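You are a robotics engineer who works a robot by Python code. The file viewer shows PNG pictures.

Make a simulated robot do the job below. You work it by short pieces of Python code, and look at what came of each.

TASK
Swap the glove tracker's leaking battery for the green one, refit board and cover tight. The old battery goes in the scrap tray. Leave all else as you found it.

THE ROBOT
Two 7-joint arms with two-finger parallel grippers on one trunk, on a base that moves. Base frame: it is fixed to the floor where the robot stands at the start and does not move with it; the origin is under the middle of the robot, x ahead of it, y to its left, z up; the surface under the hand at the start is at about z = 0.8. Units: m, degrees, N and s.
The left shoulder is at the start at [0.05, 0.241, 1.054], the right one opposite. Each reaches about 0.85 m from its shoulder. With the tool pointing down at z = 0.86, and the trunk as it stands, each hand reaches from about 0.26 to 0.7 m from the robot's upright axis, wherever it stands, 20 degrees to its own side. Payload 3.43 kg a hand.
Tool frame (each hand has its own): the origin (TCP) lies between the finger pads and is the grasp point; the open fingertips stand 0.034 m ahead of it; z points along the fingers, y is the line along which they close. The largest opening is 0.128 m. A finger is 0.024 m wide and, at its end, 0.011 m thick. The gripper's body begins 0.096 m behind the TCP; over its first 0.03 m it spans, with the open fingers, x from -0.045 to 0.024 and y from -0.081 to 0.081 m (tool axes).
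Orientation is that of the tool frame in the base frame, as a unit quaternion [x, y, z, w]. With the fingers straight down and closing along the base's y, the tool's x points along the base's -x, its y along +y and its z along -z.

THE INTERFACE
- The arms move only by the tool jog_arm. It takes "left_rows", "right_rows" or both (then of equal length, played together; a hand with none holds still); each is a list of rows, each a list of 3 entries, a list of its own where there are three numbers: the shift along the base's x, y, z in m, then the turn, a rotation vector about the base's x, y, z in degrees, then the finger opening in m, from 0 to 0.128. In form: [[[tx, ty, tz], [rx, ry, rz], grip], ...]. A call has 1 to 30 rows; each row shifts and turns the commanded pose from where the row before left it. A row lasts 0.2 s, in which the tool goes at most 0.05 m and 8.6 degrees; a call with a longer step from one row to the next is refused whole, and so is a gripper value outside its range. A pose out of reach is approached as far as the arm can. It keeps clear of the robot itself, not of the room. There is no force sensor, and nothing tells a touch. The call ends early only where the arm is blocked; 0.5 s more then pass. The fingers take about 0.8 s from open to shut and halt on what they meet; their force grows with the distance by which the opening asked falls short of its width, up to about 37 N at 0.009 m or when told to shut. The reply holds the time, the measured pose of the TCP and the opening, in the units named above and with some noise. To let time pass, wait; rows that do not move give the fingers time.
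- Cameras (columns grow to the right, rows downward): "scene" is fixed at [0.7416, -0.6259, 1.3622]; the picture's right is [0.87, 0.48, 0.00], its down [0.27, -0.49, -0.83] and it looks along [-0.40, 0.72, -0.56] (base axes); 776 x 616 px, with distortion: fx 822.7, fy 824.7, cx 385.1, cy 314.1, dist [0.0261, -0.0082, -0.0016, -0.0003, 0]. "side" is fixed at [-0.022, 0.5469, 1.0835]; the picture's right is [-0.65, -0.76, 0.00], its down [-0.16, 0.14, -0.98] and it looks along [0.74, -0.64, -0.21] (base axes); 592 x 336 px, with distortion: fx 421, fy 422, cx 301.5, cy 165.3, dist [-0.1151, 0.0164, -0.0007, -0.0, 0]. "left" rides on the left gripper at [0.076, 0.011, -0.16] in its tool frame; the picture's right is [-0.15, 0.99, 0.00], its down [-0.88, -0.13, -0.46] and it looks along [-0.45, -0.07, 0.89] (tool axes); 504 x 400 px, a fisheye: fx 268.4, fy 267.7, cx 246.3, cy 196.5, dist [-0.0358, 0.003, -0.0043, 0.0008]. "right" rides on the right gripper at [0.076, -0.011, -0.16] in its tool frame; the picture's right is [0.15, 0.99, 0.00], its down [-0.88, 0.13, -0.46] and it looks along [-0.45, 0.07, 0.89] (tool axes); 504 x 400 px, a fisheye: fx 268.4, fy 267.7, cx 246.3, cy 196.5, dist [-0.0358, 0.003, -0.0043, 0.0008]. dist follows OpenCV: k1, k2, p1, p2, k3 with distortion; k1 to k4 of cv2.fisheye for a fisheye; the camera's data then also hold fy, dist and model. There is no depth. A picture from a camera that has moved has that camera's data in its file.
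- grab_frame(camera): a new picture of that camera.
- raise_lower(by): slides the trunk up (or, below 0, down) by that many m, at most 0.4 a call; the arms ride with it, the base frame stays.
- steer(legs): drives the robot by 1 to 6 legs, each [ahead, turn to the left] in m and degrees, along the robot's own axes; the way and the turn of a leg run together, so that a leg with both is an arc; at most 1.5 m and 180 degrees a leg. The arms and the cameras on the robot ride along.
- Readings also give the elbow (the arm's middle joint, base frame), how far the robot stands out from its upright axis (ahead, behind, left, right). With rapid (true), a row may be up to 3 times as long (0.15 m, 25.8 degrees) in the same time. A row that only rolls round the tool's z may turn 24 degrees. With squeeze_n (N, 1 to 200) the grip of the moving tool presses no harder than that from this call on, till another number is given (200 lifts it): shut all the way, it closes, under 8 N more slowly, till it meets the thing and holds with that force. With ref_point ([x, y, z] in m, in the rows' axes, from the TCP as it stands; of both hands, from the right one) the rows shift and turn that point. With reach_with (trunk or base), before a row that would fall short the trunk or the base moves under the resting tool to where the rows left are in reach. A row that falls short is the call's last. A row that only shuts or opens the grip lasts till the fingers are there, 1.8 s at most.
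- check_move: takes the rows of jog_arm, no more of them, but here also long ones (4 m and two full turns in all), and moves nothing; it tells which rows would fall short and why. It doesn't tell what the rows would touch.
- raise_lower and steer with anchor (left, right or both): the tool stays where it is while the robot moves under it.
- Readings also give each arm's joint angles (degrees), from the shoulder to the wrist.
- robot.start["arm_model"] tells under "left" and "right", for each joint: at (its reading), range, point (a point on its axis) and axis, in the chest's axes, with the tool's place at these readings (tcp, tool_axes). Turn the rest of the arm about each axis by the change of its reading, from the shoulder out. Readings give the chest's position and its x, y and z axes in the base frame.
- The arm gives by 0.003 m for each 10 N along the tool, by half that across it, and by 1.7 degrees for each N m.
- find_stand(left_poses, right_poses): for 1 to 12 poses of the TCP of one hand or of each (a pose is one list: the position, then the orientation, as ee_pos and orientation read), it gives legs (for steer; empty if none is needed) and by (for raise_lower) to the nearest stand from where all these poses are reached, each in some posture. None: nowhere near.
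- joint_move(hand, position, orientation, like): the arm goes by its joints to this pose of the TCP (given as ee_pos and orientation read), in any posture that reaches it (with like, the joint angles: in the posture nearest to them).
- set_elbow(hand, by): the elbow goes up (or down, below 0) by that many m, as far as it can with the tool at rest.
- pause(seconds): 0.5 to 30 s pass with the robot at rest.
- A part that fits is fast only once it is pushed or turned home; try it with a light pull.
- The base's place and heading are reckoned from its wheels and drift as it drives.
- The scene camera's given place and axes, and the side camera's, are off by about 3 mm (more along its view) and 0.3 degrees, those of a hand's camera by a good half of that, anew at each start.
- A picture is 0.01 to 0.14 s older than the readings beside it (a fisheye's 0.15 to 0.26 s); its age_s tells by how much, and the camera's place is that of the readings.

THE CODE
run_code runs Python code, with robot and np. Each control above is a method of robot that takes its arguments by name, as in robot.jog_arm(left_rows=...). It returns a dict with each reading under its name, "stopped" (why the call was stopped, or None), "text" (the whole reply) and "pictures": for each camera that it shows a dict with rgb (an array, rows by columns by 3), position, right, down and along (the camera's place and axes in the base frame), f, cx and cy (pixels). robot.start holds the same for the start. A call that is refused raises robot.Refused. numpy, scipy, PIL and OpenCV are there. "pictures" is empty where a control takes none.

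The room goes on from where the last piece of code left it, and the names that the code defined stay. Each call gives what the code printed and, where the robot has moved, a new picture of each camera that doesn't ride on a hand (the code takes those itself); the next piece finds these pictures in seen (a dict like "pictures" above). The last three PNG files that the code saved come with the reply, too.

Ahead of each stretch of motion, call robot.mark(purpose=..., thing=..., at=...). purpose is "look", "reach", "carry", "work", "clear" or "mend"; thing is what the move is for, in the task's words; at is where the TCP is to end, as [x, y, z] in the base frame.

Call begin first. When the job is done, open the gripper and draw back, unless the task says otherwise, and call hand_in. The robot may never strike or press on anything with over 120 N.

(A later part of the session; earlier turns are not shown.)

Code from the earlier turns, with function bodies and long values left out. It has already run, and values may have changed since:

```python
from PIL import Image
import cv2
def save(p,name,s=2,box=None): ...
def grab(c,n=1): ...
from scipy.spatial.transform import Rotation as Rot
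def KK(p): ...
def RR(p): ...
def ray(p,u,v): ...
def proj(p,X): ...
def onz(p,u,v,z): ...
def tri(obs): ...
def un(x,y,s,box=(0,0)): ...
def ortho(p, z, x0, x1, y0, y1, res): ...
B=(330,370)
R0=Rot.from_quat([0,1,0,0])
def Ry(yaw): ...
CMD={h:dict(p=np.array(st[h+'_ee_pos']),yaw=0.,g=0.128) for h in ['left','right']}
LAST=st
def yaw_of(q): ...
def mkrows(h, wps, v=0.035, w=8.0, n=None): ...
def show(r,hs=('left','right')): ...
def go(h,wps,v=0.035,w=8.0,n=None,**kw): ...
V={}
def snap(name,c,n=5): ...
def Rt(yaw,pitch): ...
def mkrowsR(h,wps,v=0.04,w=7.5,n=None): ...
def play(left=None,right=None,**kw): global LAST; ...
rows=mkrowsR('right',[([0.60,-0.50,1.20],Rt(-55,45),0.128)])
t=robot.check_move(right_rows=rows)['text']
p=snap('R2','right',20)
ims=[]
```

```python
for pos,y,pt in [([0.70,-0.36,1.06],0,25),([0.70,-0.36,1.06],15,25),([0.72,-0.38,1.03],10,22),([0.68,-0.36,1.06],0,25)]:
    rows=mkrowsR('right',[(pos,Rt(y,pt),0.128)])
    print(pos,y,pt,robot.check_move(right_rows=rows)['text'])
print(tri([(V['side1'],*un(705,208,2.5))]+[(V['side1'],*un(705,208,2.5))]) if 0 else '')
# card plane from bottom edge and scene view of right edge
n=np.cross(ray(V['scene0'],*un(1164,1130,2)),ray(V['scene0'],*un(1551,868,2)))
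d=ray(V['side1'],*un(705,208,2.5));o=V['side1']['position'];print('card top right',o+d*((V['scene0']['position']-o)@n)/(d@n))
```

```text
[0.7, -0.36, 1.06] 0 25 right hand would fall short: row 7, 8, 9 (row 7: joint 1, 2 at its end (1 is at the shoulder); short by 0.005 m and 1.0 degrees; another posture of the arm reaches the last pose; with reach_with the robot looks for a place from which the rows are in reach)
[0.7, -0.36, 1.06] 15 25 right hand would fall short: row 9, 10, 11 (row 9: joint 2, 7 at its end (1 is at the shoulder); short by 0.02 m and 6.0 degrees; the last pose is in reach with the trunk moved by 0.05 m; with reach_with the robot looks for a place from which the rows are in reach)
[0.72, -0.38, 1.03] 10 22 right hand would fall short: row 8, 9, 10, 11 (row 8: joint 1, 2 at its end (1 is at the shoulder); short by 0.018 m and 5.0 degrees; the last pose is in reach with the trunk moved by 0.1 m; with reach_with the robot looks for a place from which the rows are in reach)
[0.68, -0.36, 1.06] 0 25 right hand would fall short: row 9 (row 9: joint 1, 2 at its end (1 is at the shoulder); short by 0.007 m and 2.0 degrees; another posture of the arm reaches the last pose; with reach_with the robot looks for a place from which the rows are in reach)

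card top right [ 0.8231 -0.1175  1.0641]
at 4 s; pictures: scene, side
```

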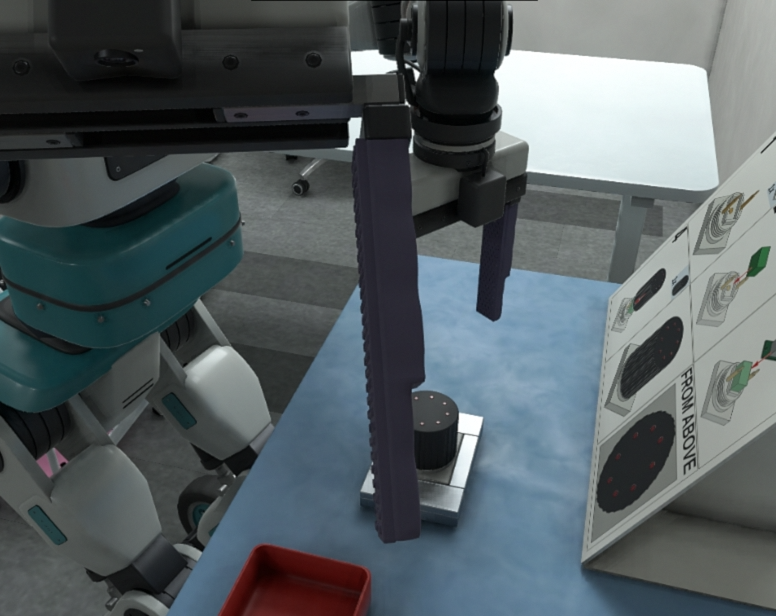

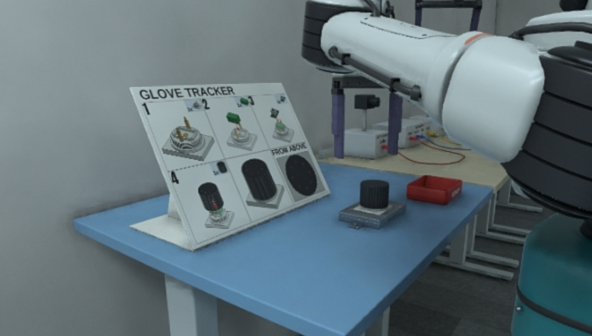

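```python
rows=mkrowsR('right',[([0.63,-0.37,1.06],Rt(-8,22),0.128)])
t=robot.check_move(right_rows=rows)['text'];print(t)
if 'every row' in t:
    robot.mark(purpose='look',thing='green battery',at=[0.63,-0.37,1.06])
    play(right=rows); p=snap('R3','right',8); save(p,'r.png',3)
```

```text
every row is in reach
t 6.5 stopped None chest [0.0004, 0.0001, 1.0538]
  right [0.6302, -0.3705, 1.0595] yaw/tilt [-8.03 22.09] w 0.1281 cmd [ 0.63 -0.37  1.06] -5.7 j [-52.1, 142.3, 61.5, 57.4, -72.3, 82.6, -157.1]
at 6 s; pictures: scene, side, r.png
```

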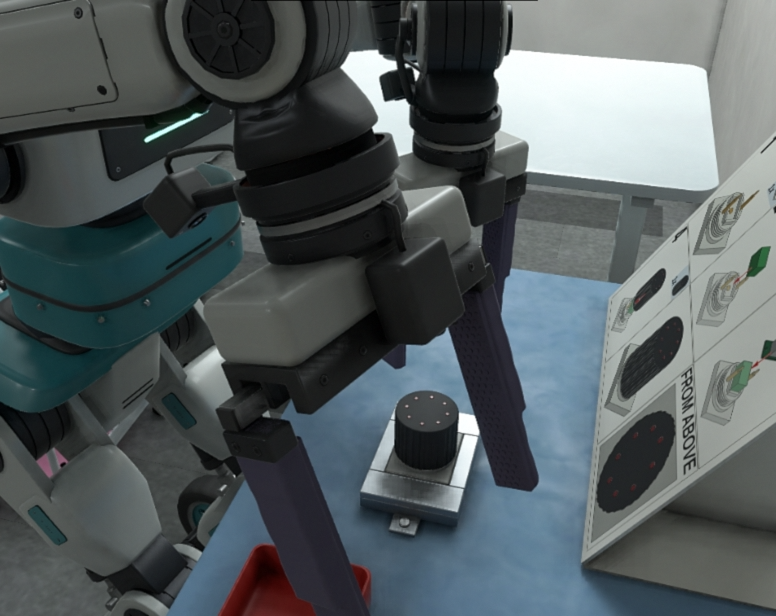

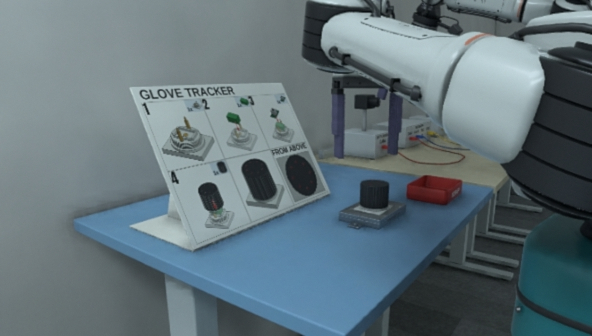

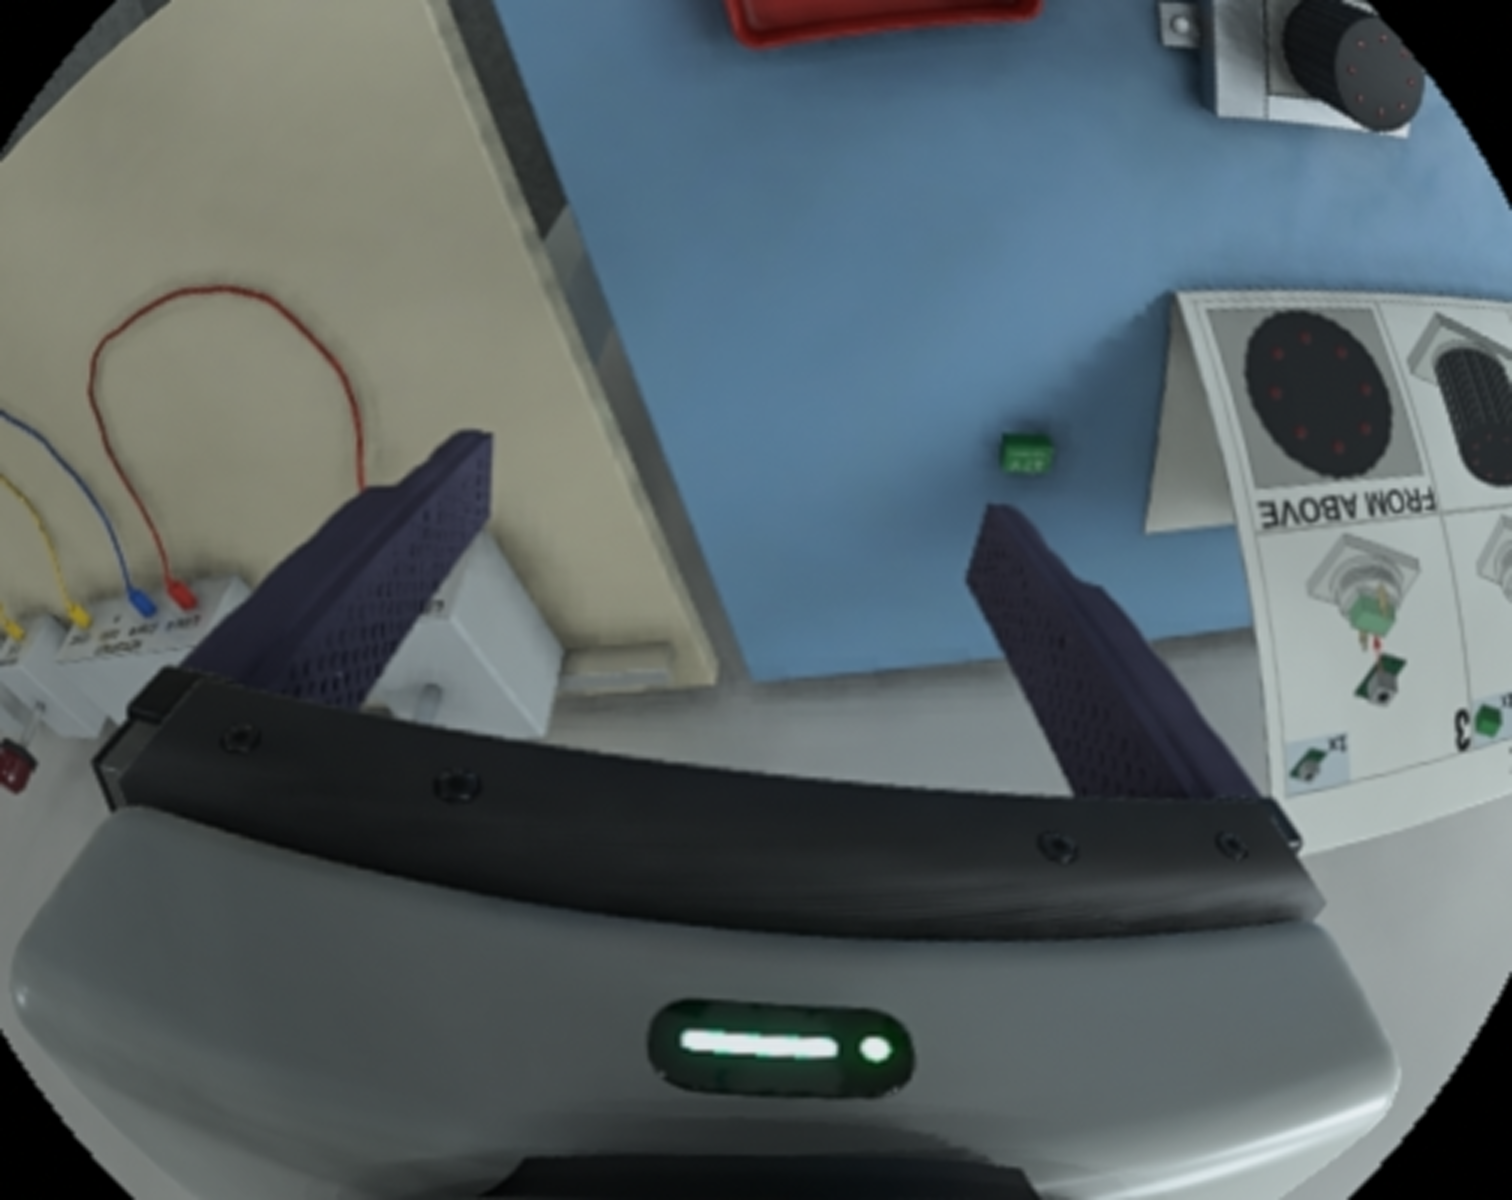

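```python
p=snap('R3','right',16)
save(p,'r.png',20,(322,132,362,168));save(p,'r2.png',10,(420,165,504,270))
print(onz(p,*un(1027,460,3),0.817))
q=lambda y,pt=0: Rt(y,pt).as_quat().tolist()
G=onz(p,*un(1027,460,3),0.817)
print(robot.find_stand(right_poses=[[G[0],G[1],0.842]+q(-8),[G[0],G[1],0.9]+q(-8)])['text'])
print(robot.find_stand(right_poses=[[G[0],G[1],0.842]+q(-8),[G[0],G[1],0.9]+q(-8),[0.503,-0.108,0.865]+q(13),[0.5,-0.35,0.87]+q(13)],left_poses=[[0.503,-0.108,0.865]+q(13),[0.503,-0.108,0.93]+q(13)])['text'])
print(LAST['text'])
```

```text
[ 0.7897 -0.216   0.817 ]
legs: [[0.0, -45.0], [0.2121, 0.0], [0.0, 75.0]]
by: 0.0
legs: [[0.0, -45.0], [0.2121, 0.0], [0.0, 60.0]]
by: 0.0
time: 6.5
left_ee_pos: [0.5018, -0.0753, 0.9654]
left_orientation: [0.192, 0.981, -0.001, 0.0]
left_width: 0.1049
left_joint angles: [105.3, -9.5, -84.2, 49.2, -80.3, 102.2, -141.5]
left_elbow: [0.3406, 0.1701, 1.1352]
right_ee_pos: [0.6302, -0.3705, 1.0595]
right_orientation: [0.069, 0.979, -0.015, 0.191]
right_width: 0.1281
right_joint angles: [-52.1, 142.3, 61.5, 57.4, -72.3, 82.6, -157.1]
right_elbow: [0.2582, -0.4171, 1.2005]
right joints allow a turn about the tool's z of: [330.0, -10.0]
trunk travel left (down, up): [-0.225, 0.176]
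robot x, y, heading: [0.0044, -0.0019, -0.1]
stands out: [0.664, 0.28, 0.3, 0.486]
chest position: [0.0004, 0.0001, 1.0538]
chest axes: [[1.0, 0.0, 0.0], [0.0, 1.0, -0.0001], [0.0, 0.0001, 1.0]]
at 6 s; pictures: scene, side, r.png, r2.png
```

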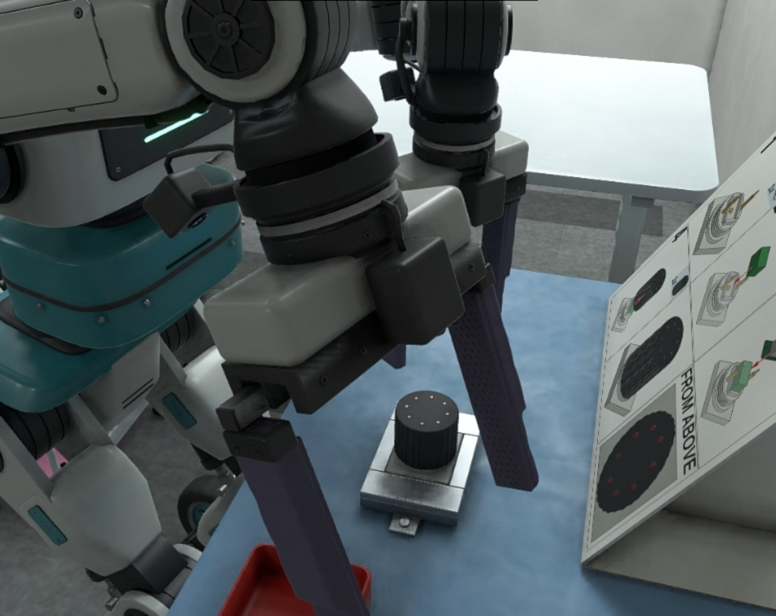

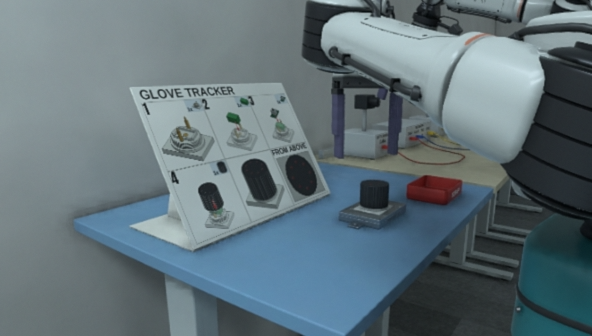

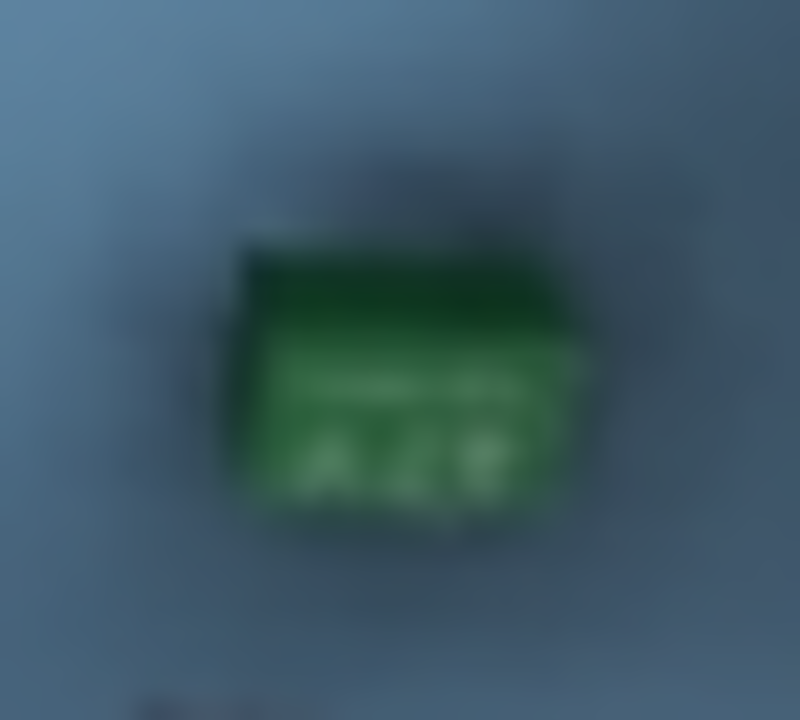

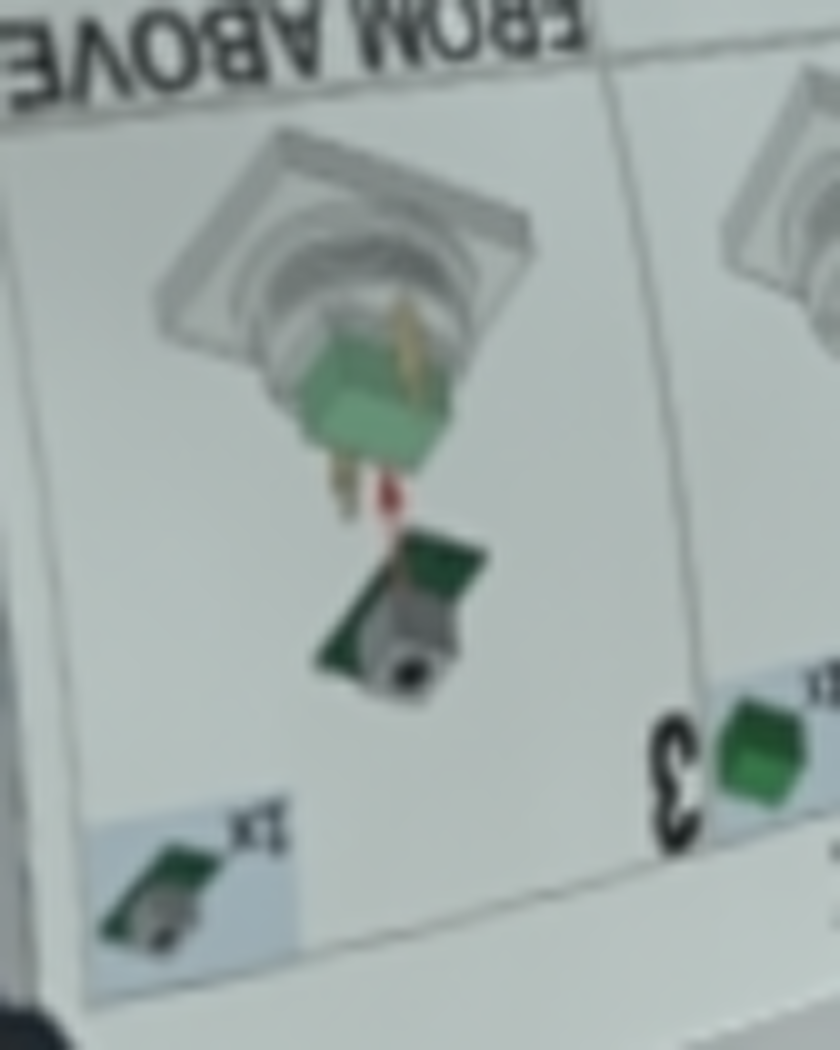

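```python
p=V['R1']
for nm,(x,y,z) in dict(footL1=(1023,323,0.03),footL2=(1061,323,0.03),footR1=(604,344,.03),footR2=(645,342,.03),beige1=(480,361,.03),beige2=(518,356,.03),
    wheelR_out=(875,168,0.08),wheelR_in=(980,185,0.08),wheelL_in=(1120,232,.08),wheelL_out=(1200,255,.08)).items(): print(nm,onz(p,*un(x,y,3),z))
ims=[ortho(V[c],0.03,-0.4,0.8,-0.7,0.5,0.002) for c in ['R1','scene0','L1']]
Image.fromarray(np.hstack(ims)).save('o.png')
# teal body: front silhouette
print('rivet',tri([(V['scene0'],*un(464,485,2)),(V['side0'],*un(1298,770,2.5))]),tri([(V['scene0'],*un(487,444,2)),(V['side0'],*un(1298,770,2.5))]))
for z in (0.65,0.7,0.75,0.8,0.85): print(z,onz(V['R1'],*un(1300,130,3),z),onz(V['R1'],*un(1460,208,3),z),onz(V['R1'],*un(1150,20,3),z))
print(tri([(V['scene0'],*un(487,444,2)),(V['R1'],*un(1459,208,3))]),tri([(V['scene0'],*un(464,485,2)),(V['R1'],*un(1459,208,3))]),tri([(V['scene0'],*un(293,604,2)),(V['R1'],*un(1265,85,3))]))
```

```text
footL1 [0.3411 0.1369 0.03  ]
footL2 [0.3265 0.1974 0.03  ]
footR1 [ 0.4754 -0.462   0.03  ]
footR2 [ 0.4657 -0.4032  0.03  ]
beige1 [ 0.5183 -0.6478  0.03  ]
beige2 [ 0.5058 -0.5889  0.03  ]
wheelR_out [ 0.1674 -0.1297  0.08  ]
wheelR_in [0.1573 0.0165 0.08  ]
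wheelL_in [0.1653 0.2388 0.08  ]
wheelL_out [0.1564 0.3835 0.08  ]
rivet (array([0.1209, 0.0964, 0.8365]), [array([4.4, 1.4]), array([ 5.4, -0.9])]) (array([0.114 , 0.127 , 0.8515]), [array([1.8, 0.6]), array([ 2.5, -0.4])])
0.65 [0.0777 0.1045 0.65  ] [0.0527 0.323  0.65  ] [ 0.0472 -0.0415  0.65  ]
0.7 [0.0953 0.0663 0.7   ] [0.0727 0.2639 0.7   ] [ 0.0677 -0.0658  0.7   ]
0.75 [0.113 0.028 0.75 ] [0.0927 0.2047 0.75  ] [ 0.0882 -0.0901  0.75  ]
0.8 [ 0.1306 -0.0102  0.8   ] [0.1127 0.1455 0.8   ] [ 0.1088 -0.1144  0.8   ]
0.85 [ 0.1482 -0.0485  0.85  ] [0.1327 0.0864 0.85  ] [ 0.1293 -0.1387  0.85  ]
(array([0.1404, 0.0805, 0.8693]), [array([-5.1,  8.1]), array([5.6, 4.2])]) (array([0.1364, 0.0727, 0.8571]), [array([ 1. , -1.9]), array([-1.3, -0.8])]) (array([ 0.136 , -0.0798,  0.8552]), [array([ 2. , -1.6]), array([-1.6, -1.3])])
at 6 s; pictures: o.png
```

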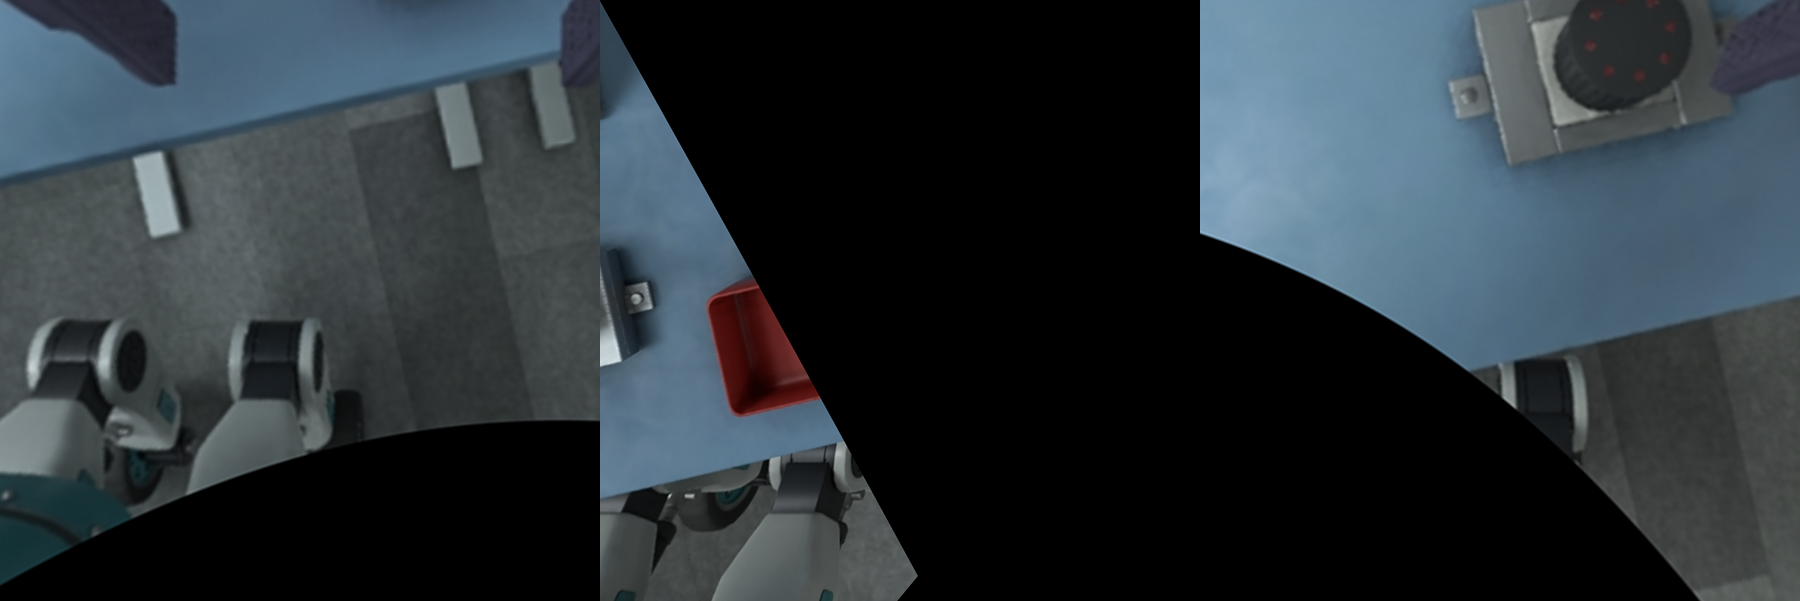

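```python
from scipy.optimize import least_squares
AM=robot.start['arm_model']
def fk(h,j,chest=(0,0,1.054),head=0):
    m=AM[h]; T=np.eye(4); pts=[]
    for i in range(7):
        a=np.array(m['axis'][i]);a=a/np.linalg.norm(a);p=np.array(m['point'][i]); pts.append((T@np.r_[p,1])[:3])
        R=Rot.from_rotvec(a*np.radians(j[i]-m['at'][i])).as_matrix(); A=np.eye(4);A[:3,:3]=R;A[:3,3]=p-R@p; T=T@A
    H=Rot.from_euler('z',head,degrees=True).as_matrix()
    return H@(T@np.r_[m['tcp'],1])[:3]+chest, Rot.from_matrix(H@T[:3,:3]@np.array(m['tool_axes']).T), [H@p+chest for p in pts]
def ik(h,pos,R,j0,chest=(0,0,1.054),head=0,wj=2e-5):
    rg=np.array(AM[h]['range'])
    def f(j):
        p,r,_=fk(h,j,chest,head); return np.r_[p-pos,0.2*(r*R.inv()).as_rotvec(),wj*(j-j0)]
    s=least_squares(f,np.clip(j0,rg[:,0]+3,rg[:,1]-3),bounds=(rg[:,0]+2,rg[:,1]-2)); return s.x.round(0),np.linalg.norm(s.fun[:6]).round(4)
print(fk('right',LAST['right_joint angles'])[0],LAST['right_ee_pos'])
p=V['R3'];C=[onz(p,*un(x,y,20,(322,132)),0.815) for x,y in [(255,335),(585,335),(560,505),(255,510)]];print(np.array(C))
def Rg(yaw,tilt,az):  # fingers lean by tilt toward the azimuth az
    return Rot.from_rotvec(np.radians(tilt)*np.array([np.sin(np.radians(az)),-np.cos(np.radians(az)),0]))*Ry(yaw)
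jn=np.array([100,25,-80,70,-80,100,0.])
for bx in (0.10,0.115):
  ch=np.array([bx,0,1.054])
  for t in (8,12,16):
    print(bx,t,ik('right',[0.79,-0.216,0.84],Rg(-172,t,8),jn,ch),ik('right',[0.78,-0.216,0.90],Rg(-172,t,8),jn,ch)[1],ik('right',[0.79,-0.216,0.84],Rg(8,t,8),jn+[0,0,0,0,0,0,-150],ch))
  print('tracker R',ik('right',[0.503,-0.108,0.87],Rg(-167,12,13),jn,ch),ik('right',[0.503,-0.108,0.87],Rg(-77,12,103),jn,ch),ik('right',[0.503,-0.108,0.87],Rg(-77,12,-77),jn,ch))
  print('tracker L',ik('left',[0.503,-0.108,0.87],Ry(-40),np.array(LAST['left_joint angles']),ch))
  print('ready R',ik('right',[0.5,-0.36,1.0],Ry(-120),jn,ch))
```

```text
[ 0.6306 -0.3708  1.0607] [0.6302, -0.3705, 1.0595]
[[ 0.782  -0.232   0.815 ]
 [ 0.7788 -0.2013  0.815 ]
 [ 0.7987 -0.1985  0.815 ]
 [ 0.8021 -0.2276  0.815 ]]
0.1 8 (array([ 92.,   8., -89.,  20., -91.,  84.,   4.]), np.float64(0.0001)) 0.0 (array([  92.,   13.,  -91.,   30.,  -90.,   82., -170.]), np.float64(0.0059))
0.1 12 (array([ 91.,  16., -89.,  37., -93.,  80.,  13.]), np.float64(0.0)) 0.0 (array([  91.,   16.,  -89.,   37.,  -93.,   80., -167.]), np.float64(0.0))
0.1 16 (array([ 90.,  21., -88.,  47., -96.,  77.,  18.]), np.float64(0.0)) 0.0 (array([  91.,   21.,  -88.,   47.,  -96.,   76., -162.]), np.float64(0.0))
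tracker R (array([ 91.,  37., -82., 122., -96.,  93.,  71.]), np.float64(0.0)) (array([ 88.,  41., -79., 111., -81.,  90., -32.]), np.float64(0.0)) (array([ 97.,  25., -89., 108., -87., 103., -20.]), np.float64(0.0))
tracker L (array([  97.,   -6.,  -88.,   78.,  -84.,   93., -136.]), np.float64(0.0))
ready R (array([115.,  67., -87., 103., -74., 113., -21.]), np.float64(0.0))
0.115 8 (array([ 92.,  16., -89.,  36., -92.,  84.,  12.]), np.float64(0.0)) 0.0 (array([  92.,   16.,  -89.,   36.,  -92.,   84., -168.]), np.float64(0.0))
0.115 12 (array([ 91.,  21., -88.,  46., -94.,  81.,  18.]), np.float64(0.0)) 0.0 (array([  91.,   21.,  -89.,   46.,  -94.,   81., -162.]), np.float64(0.0))
0.115 16 (array([ 90.,  25., -87.,  54., -97.,  77.,  22.]), np.float64(0.0)) 0.0 (array([  91.,   25.,  -88.,   54.,  -97.,   77., -158.]), np.float64(0.0))
tracker R (array([ 92.,  38., -82., 125., -95.,  93.,  73.]), np.float64(0.0)) (array([ 88.,  42., -79., 115., -81.,  89., -29.]), np.float64(0.0)) (array([ 97.,  26., -88., 112., -86., 103., -18.]), np.float64(0.0))
tracker L (array([  97.,   -6.,  -88.,   81.,  -84.,   93., -133.]), np.float64(0.0))
ready R (array([117.,  69., -88., 106., -72., 113., -19.]), np.float64(0.0))
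at 6 s; pictures: none, as the robot has not moved
```

```python
robot.mark(purpose='reach',thing='cover',at=[0.503,-0.108,0.868])
r=robot.steer(legs=[[0.11,0]],anchor='both');LAST=r;print(r['text'])
p=snap('L2','left');save(p,'l.png',2.5)
p=snap('R4','right');save(p,'r.png',2)
```

```text
time: 11.5
left_ee_pos: [0.5019, -0.0748, 0.9655]
left_orientation: [0.192, 0.981, -0.001, 0.0]
left_width: 0.1049
left_joint angles: [106.3, -1.4, -82.5, 78.0, -75.1, 100.0, -120.3]
left_elbow: [0.4419, 0.2142, 1.141]
right_ee_pos: [0.6311, -0.3724, 1.0607]
right_orientation: [0.07, 0.979, -0.014, 0.191]
right_width: 0.1281
right_joint angles: [-40.6, 126.2, 60.6, 86.4, -76.5, 86.1, -144.5]
right_elbow: [0.2785, -0.4785, 1.198]
trunk travel left (down, up): [-0.225, 0.176]
robot x, y, heading: [0.0957, 0.0013, -0.2]
stands out: [0.57, 0.28, 0.293, 0.55]
chest position: [0.0949, 0.0012, 1.0538]
chest axes: [[1.0, -0.0007, 0.0], [0.0007, 1.0, 0.0], [0.0, 0.0, 1.0]]
stopped in leg 1: the robot was blocked (the scanner: something stands in the base's way); the commanded pose is now the measured one
at 11 s; pictures: scene, side, l.png, r.png
```

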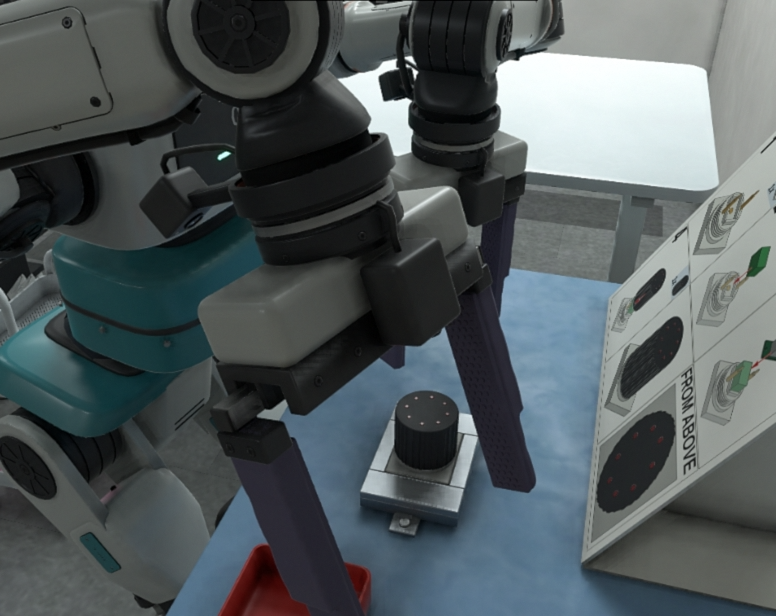

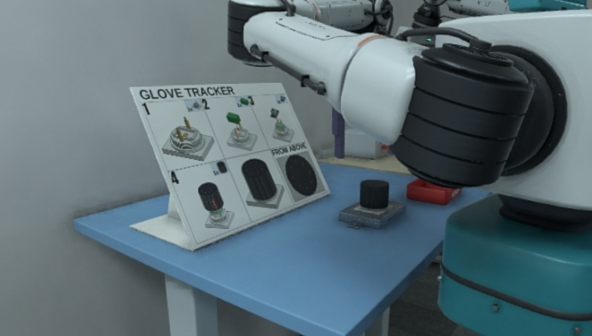

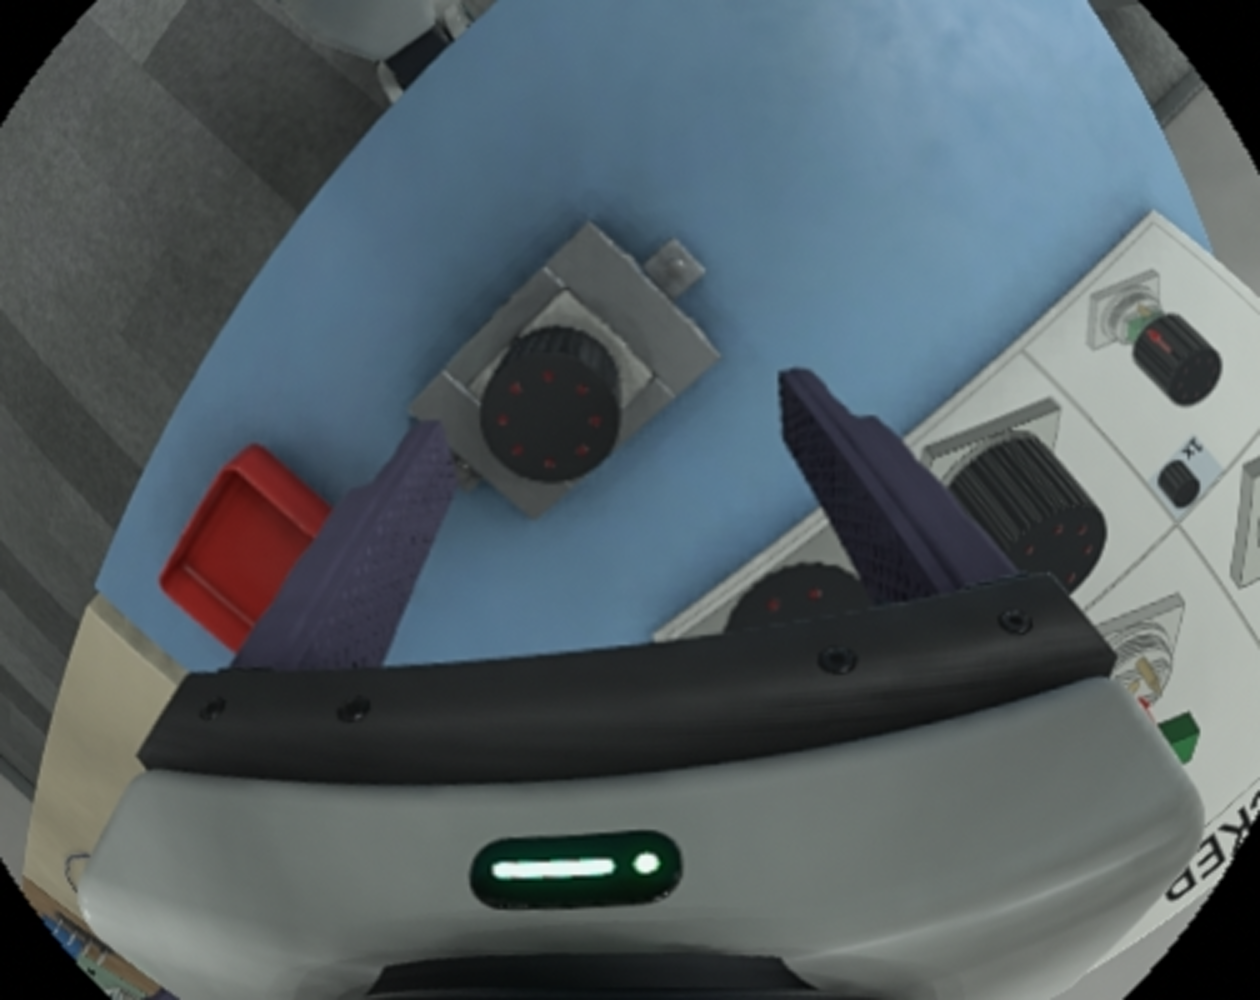

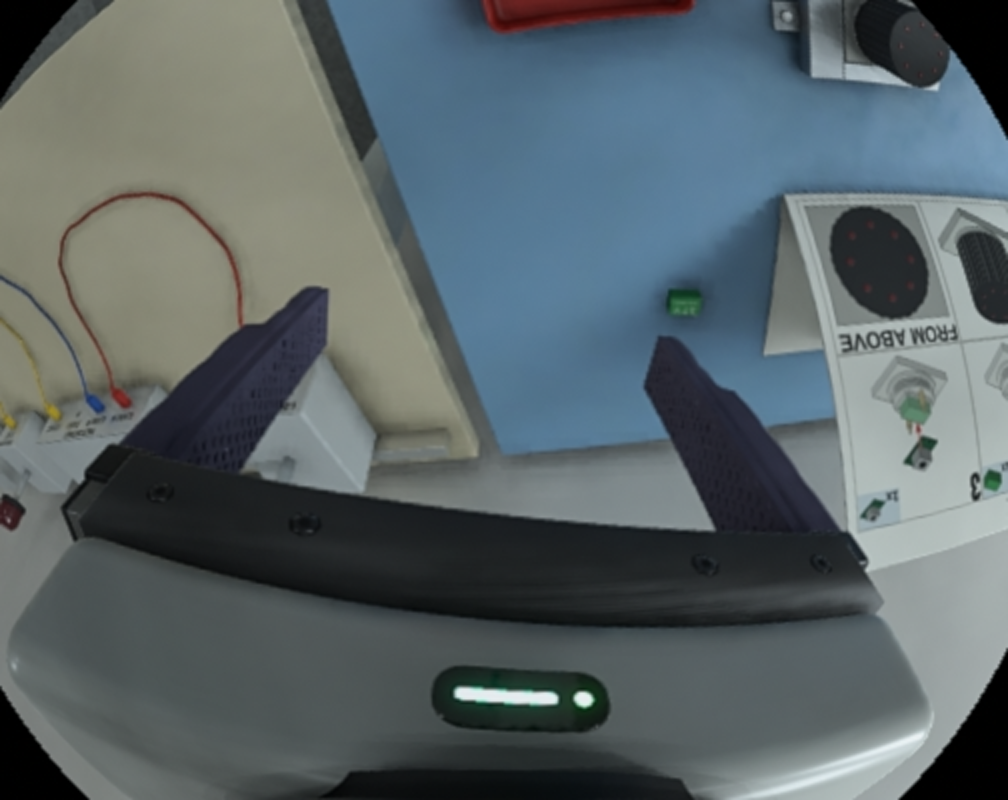

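```python
def sync(h,r=None):
    r=r or LAST
    c=CMD[h]; c['p']=np.array(r[h+'_ee_pos']); c['R']=Rot.from_quat(r[h+'_orientation']); y=yaw_of(r[h+'_orientation'])[0]; c['yaw']=y+360*np.round((c['yaw']-y)/360)
sync('left');sync('right')
from scipy import ndimage as ndi
def dots(p,c,rad,n=8,ch=None):
    im=p['rgb'].astype(float); red=im[...,0]-0.5*(im[...,1]+im[...,2]) if ch is None else im.mean(2)
    g=ndi.gaussian_filter(red,0.8)-ndi.gaussian_filter(red,3)
    Y,X=np.mgrid[:g.shape[0],:g.shape[1]]; m=(np.hypot(X-c[0],Y-c[1])<rad)
    if ch: m=(np.hypot(X-c[0],(Y-c[1])/ch)<rad)
    pk=(g==ndi.maximum_filter(g,5))&m; ys,xs=np.nonzero(pk); o=np.argsort(-g[ys,xs])[:n]; out=[]
    for y,x in zip(ys[o],xs[o]):
        w=np.clip(g[y-2:y+3,x-2:x+3]-0.2*g[y,x],0,None); out.append([(w*X[y-2:y+3,x-2:x+3]).sum()/w.sum(),(w*Y[y-2:y+3,x-2:x+3]).sum()/w.sum()])
    return np.array(out)
def fitring(p,D,z):
    Q=np.array([onz(p,*d,z) for d in D]); c=Q.mean(0); r=np.linalg.norm(Q-c,axis=1); a=np.degrees(np.arctan2(*(Q-c).T[1::-1]))%45
    return c,r.mean(),r.std(),np.median(a)
DD={}
for nm,c,rad,ch in [('left0',un(172,353,2),14,None),('L1',un(545,420,2.5),24,None),('L2',un(549,419,2.5),24,None),('scene0',un(486,201,5,B),26,0.66)]:
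    DD[nm]=dots(V[nm],c,rad,ch=ch)
    for z in (0.866,0.871,0.876): print(nm,fitring(V[nm],DD[nm],z))
```

```text
code17:14: RuntimeWarning: invalid value encountered in scalar divide
  w=np.clip(g[y-2:y+3,x-2:x+3]-0.2*g[y,x],0,None); out.append([(w*X[y-2:y+3,x-2:x+3]).sum()/w.sum(),(w*Y[y-2:y+3,x-2:x+3]).sum()/w.sum()])
left0 (array([nan, nan, nan]), np.float64(nan), np.float64(nan), np.float64(nan))
left0 (array([nan, nan, nan]), np.float64(nan), np.float64(nan), np.float64(nan))
left0 (array([nan, nan, nan]), np.float64(nan), np.float64(nan), np.float64(nan))
L1 (array([ 0.5058, -0.1123,  0.866 ]), np.float64(0.01929584062335895), np.float64(8.068326016793854e-05), np.float64(13.010158566707496))
L1 (array([ 0.5045, -0.1109,  0.871 ]), np.float64(0.01892304617545787), np.float64(7.912446456965549e-05), np.float64(13.010158566707524))
L1 (array([ 0.5031, -0.1094,  0.876 ]), np.float64(0.018550251727556817), np.float64(7.756566897134732e-05), np.float64(13.01015856670736))
L2 (array([ 0.5049, -0.1089,  0.866 ]), np.float64(0.019277136274343562), np.float64(6.842615353646249e-05), np.float64(13.193734486524626))
L2 (array([ 0.5036, -0.1075,  0.871 ]), np.float64(0.01890427096923053), np.float64(6.710263025723335e-05), np.float64(13.193734486524598))
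L2 (array([ 0.5022, -0.106 ,  0.876 ]), np.float64(0.0185314056641175), np.float64(6.577910697799551e-05), np.float64(13.193734486524662))
scene0 (array([ 0.4969, -0.1062,  0.866 ]), np.float64(0.019036410358024877), np.float64(4.857780290259482e-05), np.float64(13.173062301074811))
scene0 (array([ 0.4994, -0.1114,  0.871 ]), np.float64(0.018844588407621578), np.float64(4.808830468713305e-05), np.float64(13.173062301074939))
scene0 (array([ 0.5019, -0.1166,  0.876 ]), np.float64(0.018652766457218264), np.float64(4.759880647168013e-05), np.float64(13.17306230107505))
at 11 s; pictures: none, as the robot has not moved
```

```python
rows=mkrowsR('left',[([0.5036,-0.1075,0.915],Ry(-64),0.085)])
t=robot.check_move(left_rows=rows+[[[0,0,-0.047],[0,0,0],0.085]]+[[[0,0,0],[0,0,20],0.05]]*17)['text'];print(t)
robot.mark(purpose='reach',thing='cover',at=[0.5036,-0.1075,0.868])
r=play(left=rows);print([l for l in r['text'].split('\n') if 'allow' in l])
p=snap('L3','left',8);save(p,'l.png',2.5)
c=proj(p,[0.5036,-0.1075,0.871])[0];DD['L3']=dots(p,c,31)
for z in (0.866,0.871,0.876): print(fitring(p,DD['L3'],z))
```

```text
every row is in reach
t 13.6 stopped None chest [0.0949, 0.0012, 1.0538]
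  left [0.5026, -0.1086, 0.9132] yaw/tilt [-64.01   0.23] w 0.0895 cmd [ 0.5036 -0.1075  0.915 ] -64.0 j [100.2, -7.0, -84.1, 74.3, -81.4, 97.3, -161.6]
["left joints allow a turn about the tool's z of: [10.0, -340.0]"]
(array([ 0.5049, -0.1093,  0.866 ]), np.float64(0.01939913438652552), np.float64(9.219144384137523e-05), np.float64(13.264530688138684))
(array([ 0.5044, -0.1075,  0.871 ]), np.float64(0.018932360219381016), np.float64(8.997317040920778e-05), np.float64(13.264530688138677))
(array([ 0.5038, -0.1057,  0.876 ]), np.float64(0.0184655860522365), np.float64(8.77548969770026e-05), np.float64(13.264530688138745))
at 14 s; pictures: scene, side, l.png
```

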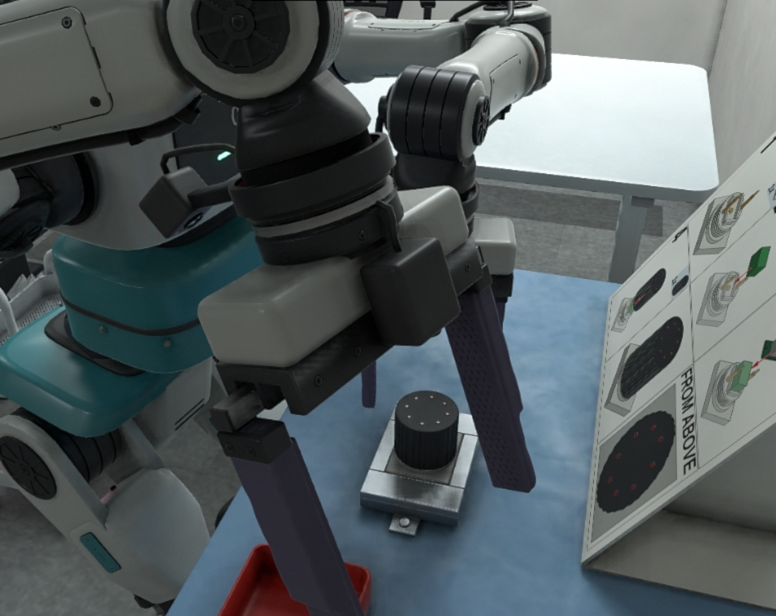

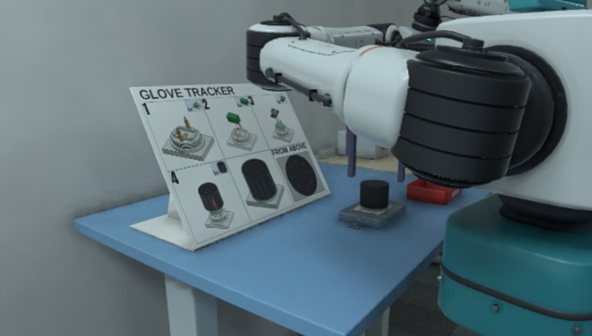

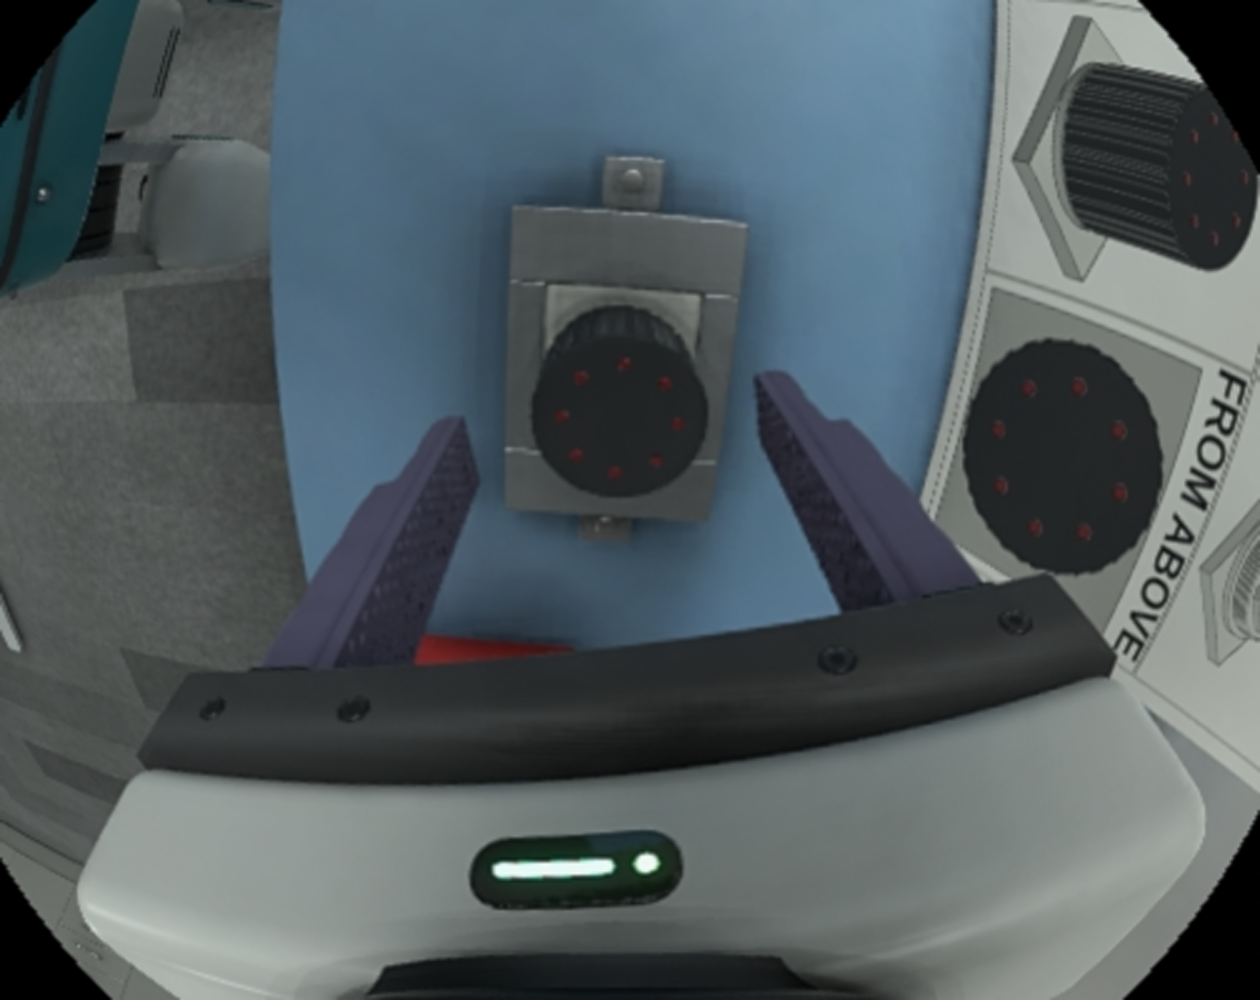

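```python
def toolframe(p,h):
    pos,qq=p['tcp'][h]; R=Rot.from_quat(qq).as_matrix(); return pos,R
def overlay(p,pts,name,box,s,lines=None,col=(255,255,0),gain=1.0):
    im=np.clip(p['rgb'][box[1]:box[3],box[0]:box[2]].astype(float)*gain,0,255).astype(np.uint8)
    im=cv2.resize(im,None,fx=s,fy=s,interpolation=cv2.INTER_CUBIC)
    f=lambda X:((proj(p,X)-box[:2]+.5)*s-.5)
    if pts is not None:
        for u in f(pts): cv2.circle(im,(int(round(u[0])),int(round(u[1]))),2,col,-1)
    for L in lines or []: cv2.polylines(im,[np.int32(np.round(f(L)*16))],False,col,1,cv2.LINE_AA,4)
    if name: Image.fromarray(im).save(name)
    return im
p=V['L3'];pos,R=toolframe(p,'left')
print('cam in tool',R.T@(p['position']-pos),RR(p)@R)
w=robot.pause if 0 else None
for w in (0.085,):
    L=[]
    for sy in (-1,1):
        L.append([pos+R@np.array(a) for a in [(0.012,sy*w/2,-0.03),(0.012,sy*w/2,0.034),(-0.012,sy*w/2,0.034),(-0.012,sy*w/2,-0.03)]])
        L.append([pos+R@np.array(a) for a in [(0.012,sy*w/2,0.034),(0.012,sy*(w/2+0.011),0.034),(0.012,sy*(w/2+0.011),0)]])
    overlay(p,None,'l.png',(140,110,360,260),7,L,gain=1.6)
```

```text
cam in tool [ 0.0767  0.0124 -0.1604] [[-0.1466  0.9892 -0.0011]
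 [-0.8804 -0.131  -0.4559]
 [-0.4511 -0.0659  0.89  ]]
at 14 s; pictures: l.png
```

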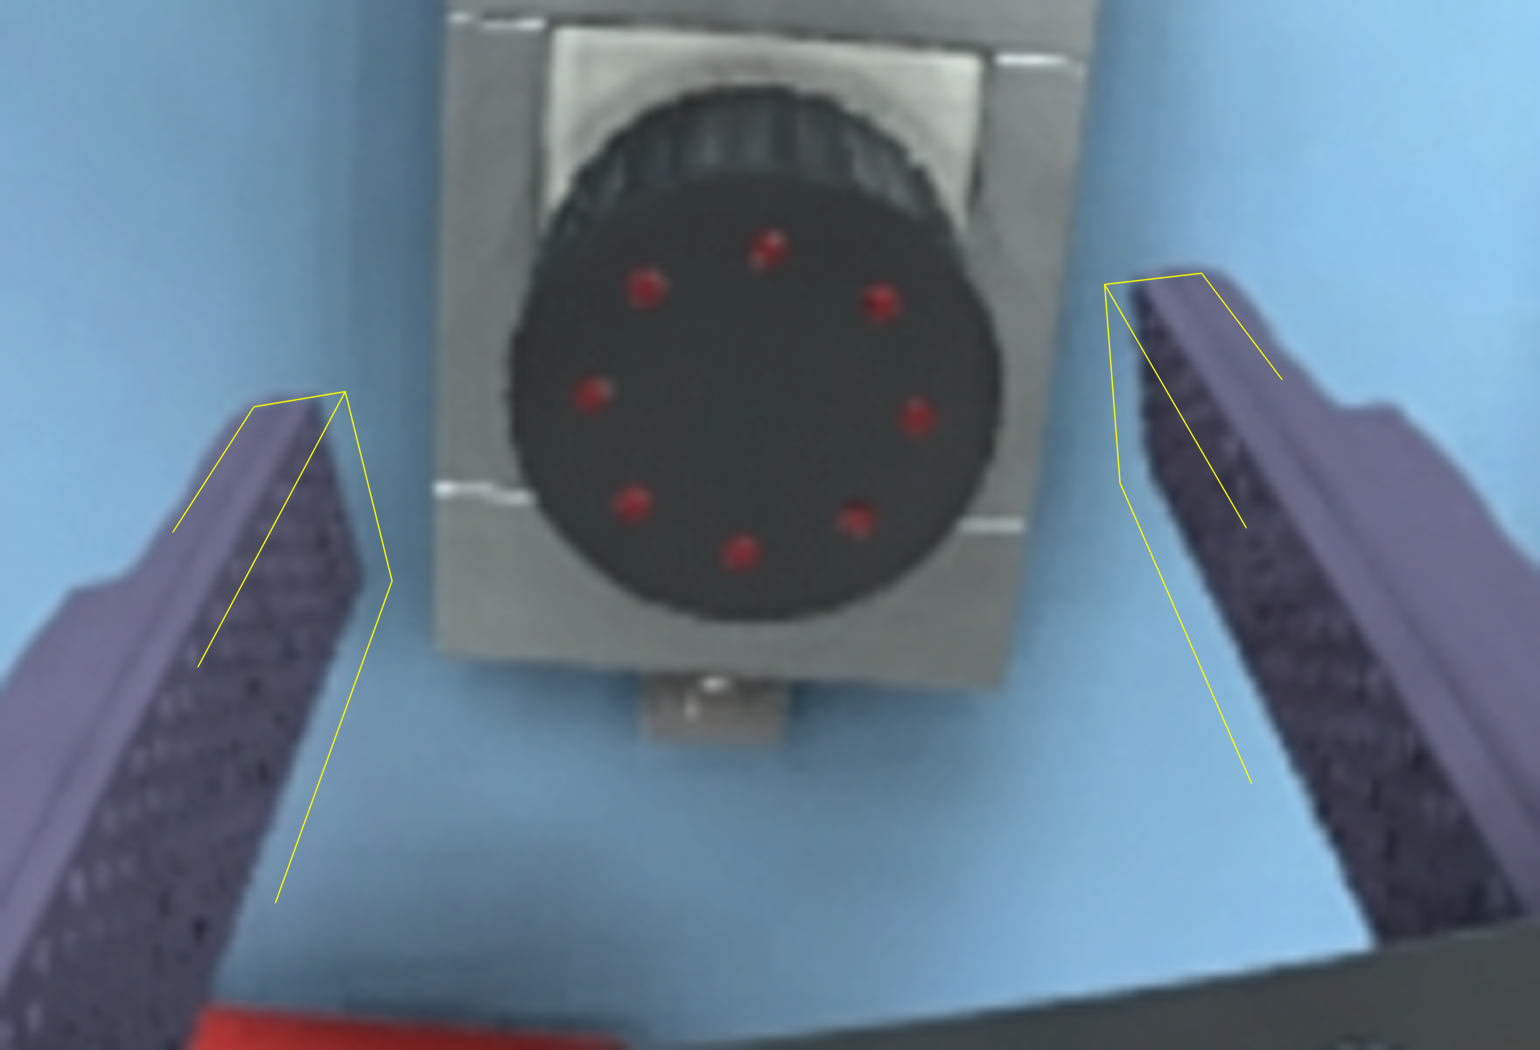

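```python
for i in range(3):
    r=robot.check_move(left_rows=[[[0,0,0],[0,0,0],0.085]]); print(r.keys(),r['text'])
for i in range(4):
    r=robot.grab_frame(camera='left');p=r['pictures']['left'];print(r['text'],r['taken'],p['position'],p['along'])
p=snap('L3b','left',8);DD['L3b']=dots(p,c,31);print(fitring(p,DD['L3b'],0.871))
pos,R=toolframe(p,'left');print(R.T@(p['position']-pos))
for nm in ['L1','L2']:
    pos,R=toolframe(V[nm],'left');print(R.T@(V[nm]['position']-pos))
print(np.abs(V['L3b']['rgb'].astype(float)-V['L3']['rgb']).mean())
save(p,'l.png',7,(140,110,360,260))
```

```text
dict_keys(['stopped', 'text', 'every row is in reach', 'pictures']) every row is in reach
dict_keys(['stopped', 'text', 'every row is in reach', 'pictures']) every row is in reach
dict_keys(['stopped', 'text', 'every row is in reach', 'pictures']) every row is in reach
taken  [ 0.4807 -0.0345  1.0738] [ 0.1354 -0.4325 -0.8914]
taken  [ 0.4807 -0.0345  1.0738] [ 0.1354 -0.4325 -0.8914]
taken  [ 0.4807 -0.0345  1.0738] [ 0.1354 -0.4325 -0.8914]
taken  [ 0.4807 -0.0345  1.0738] [ 0.1354 -0.4325 -0.8914]
(array([ 0.5044, -0.1075,  0.871 ]), np.float64(0.018931387871310594), np.float64(9.248689434789824e-05), np.float64(13.262800958587523))
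[ 0.0767  0.0124 -0.1604]
[ 0.076   0.0118 -0.159 ]
[ 0.0768  0.0124 -0.1591]
0.6440294312169312
at 14 s; pictures: scene, side, l.png
```

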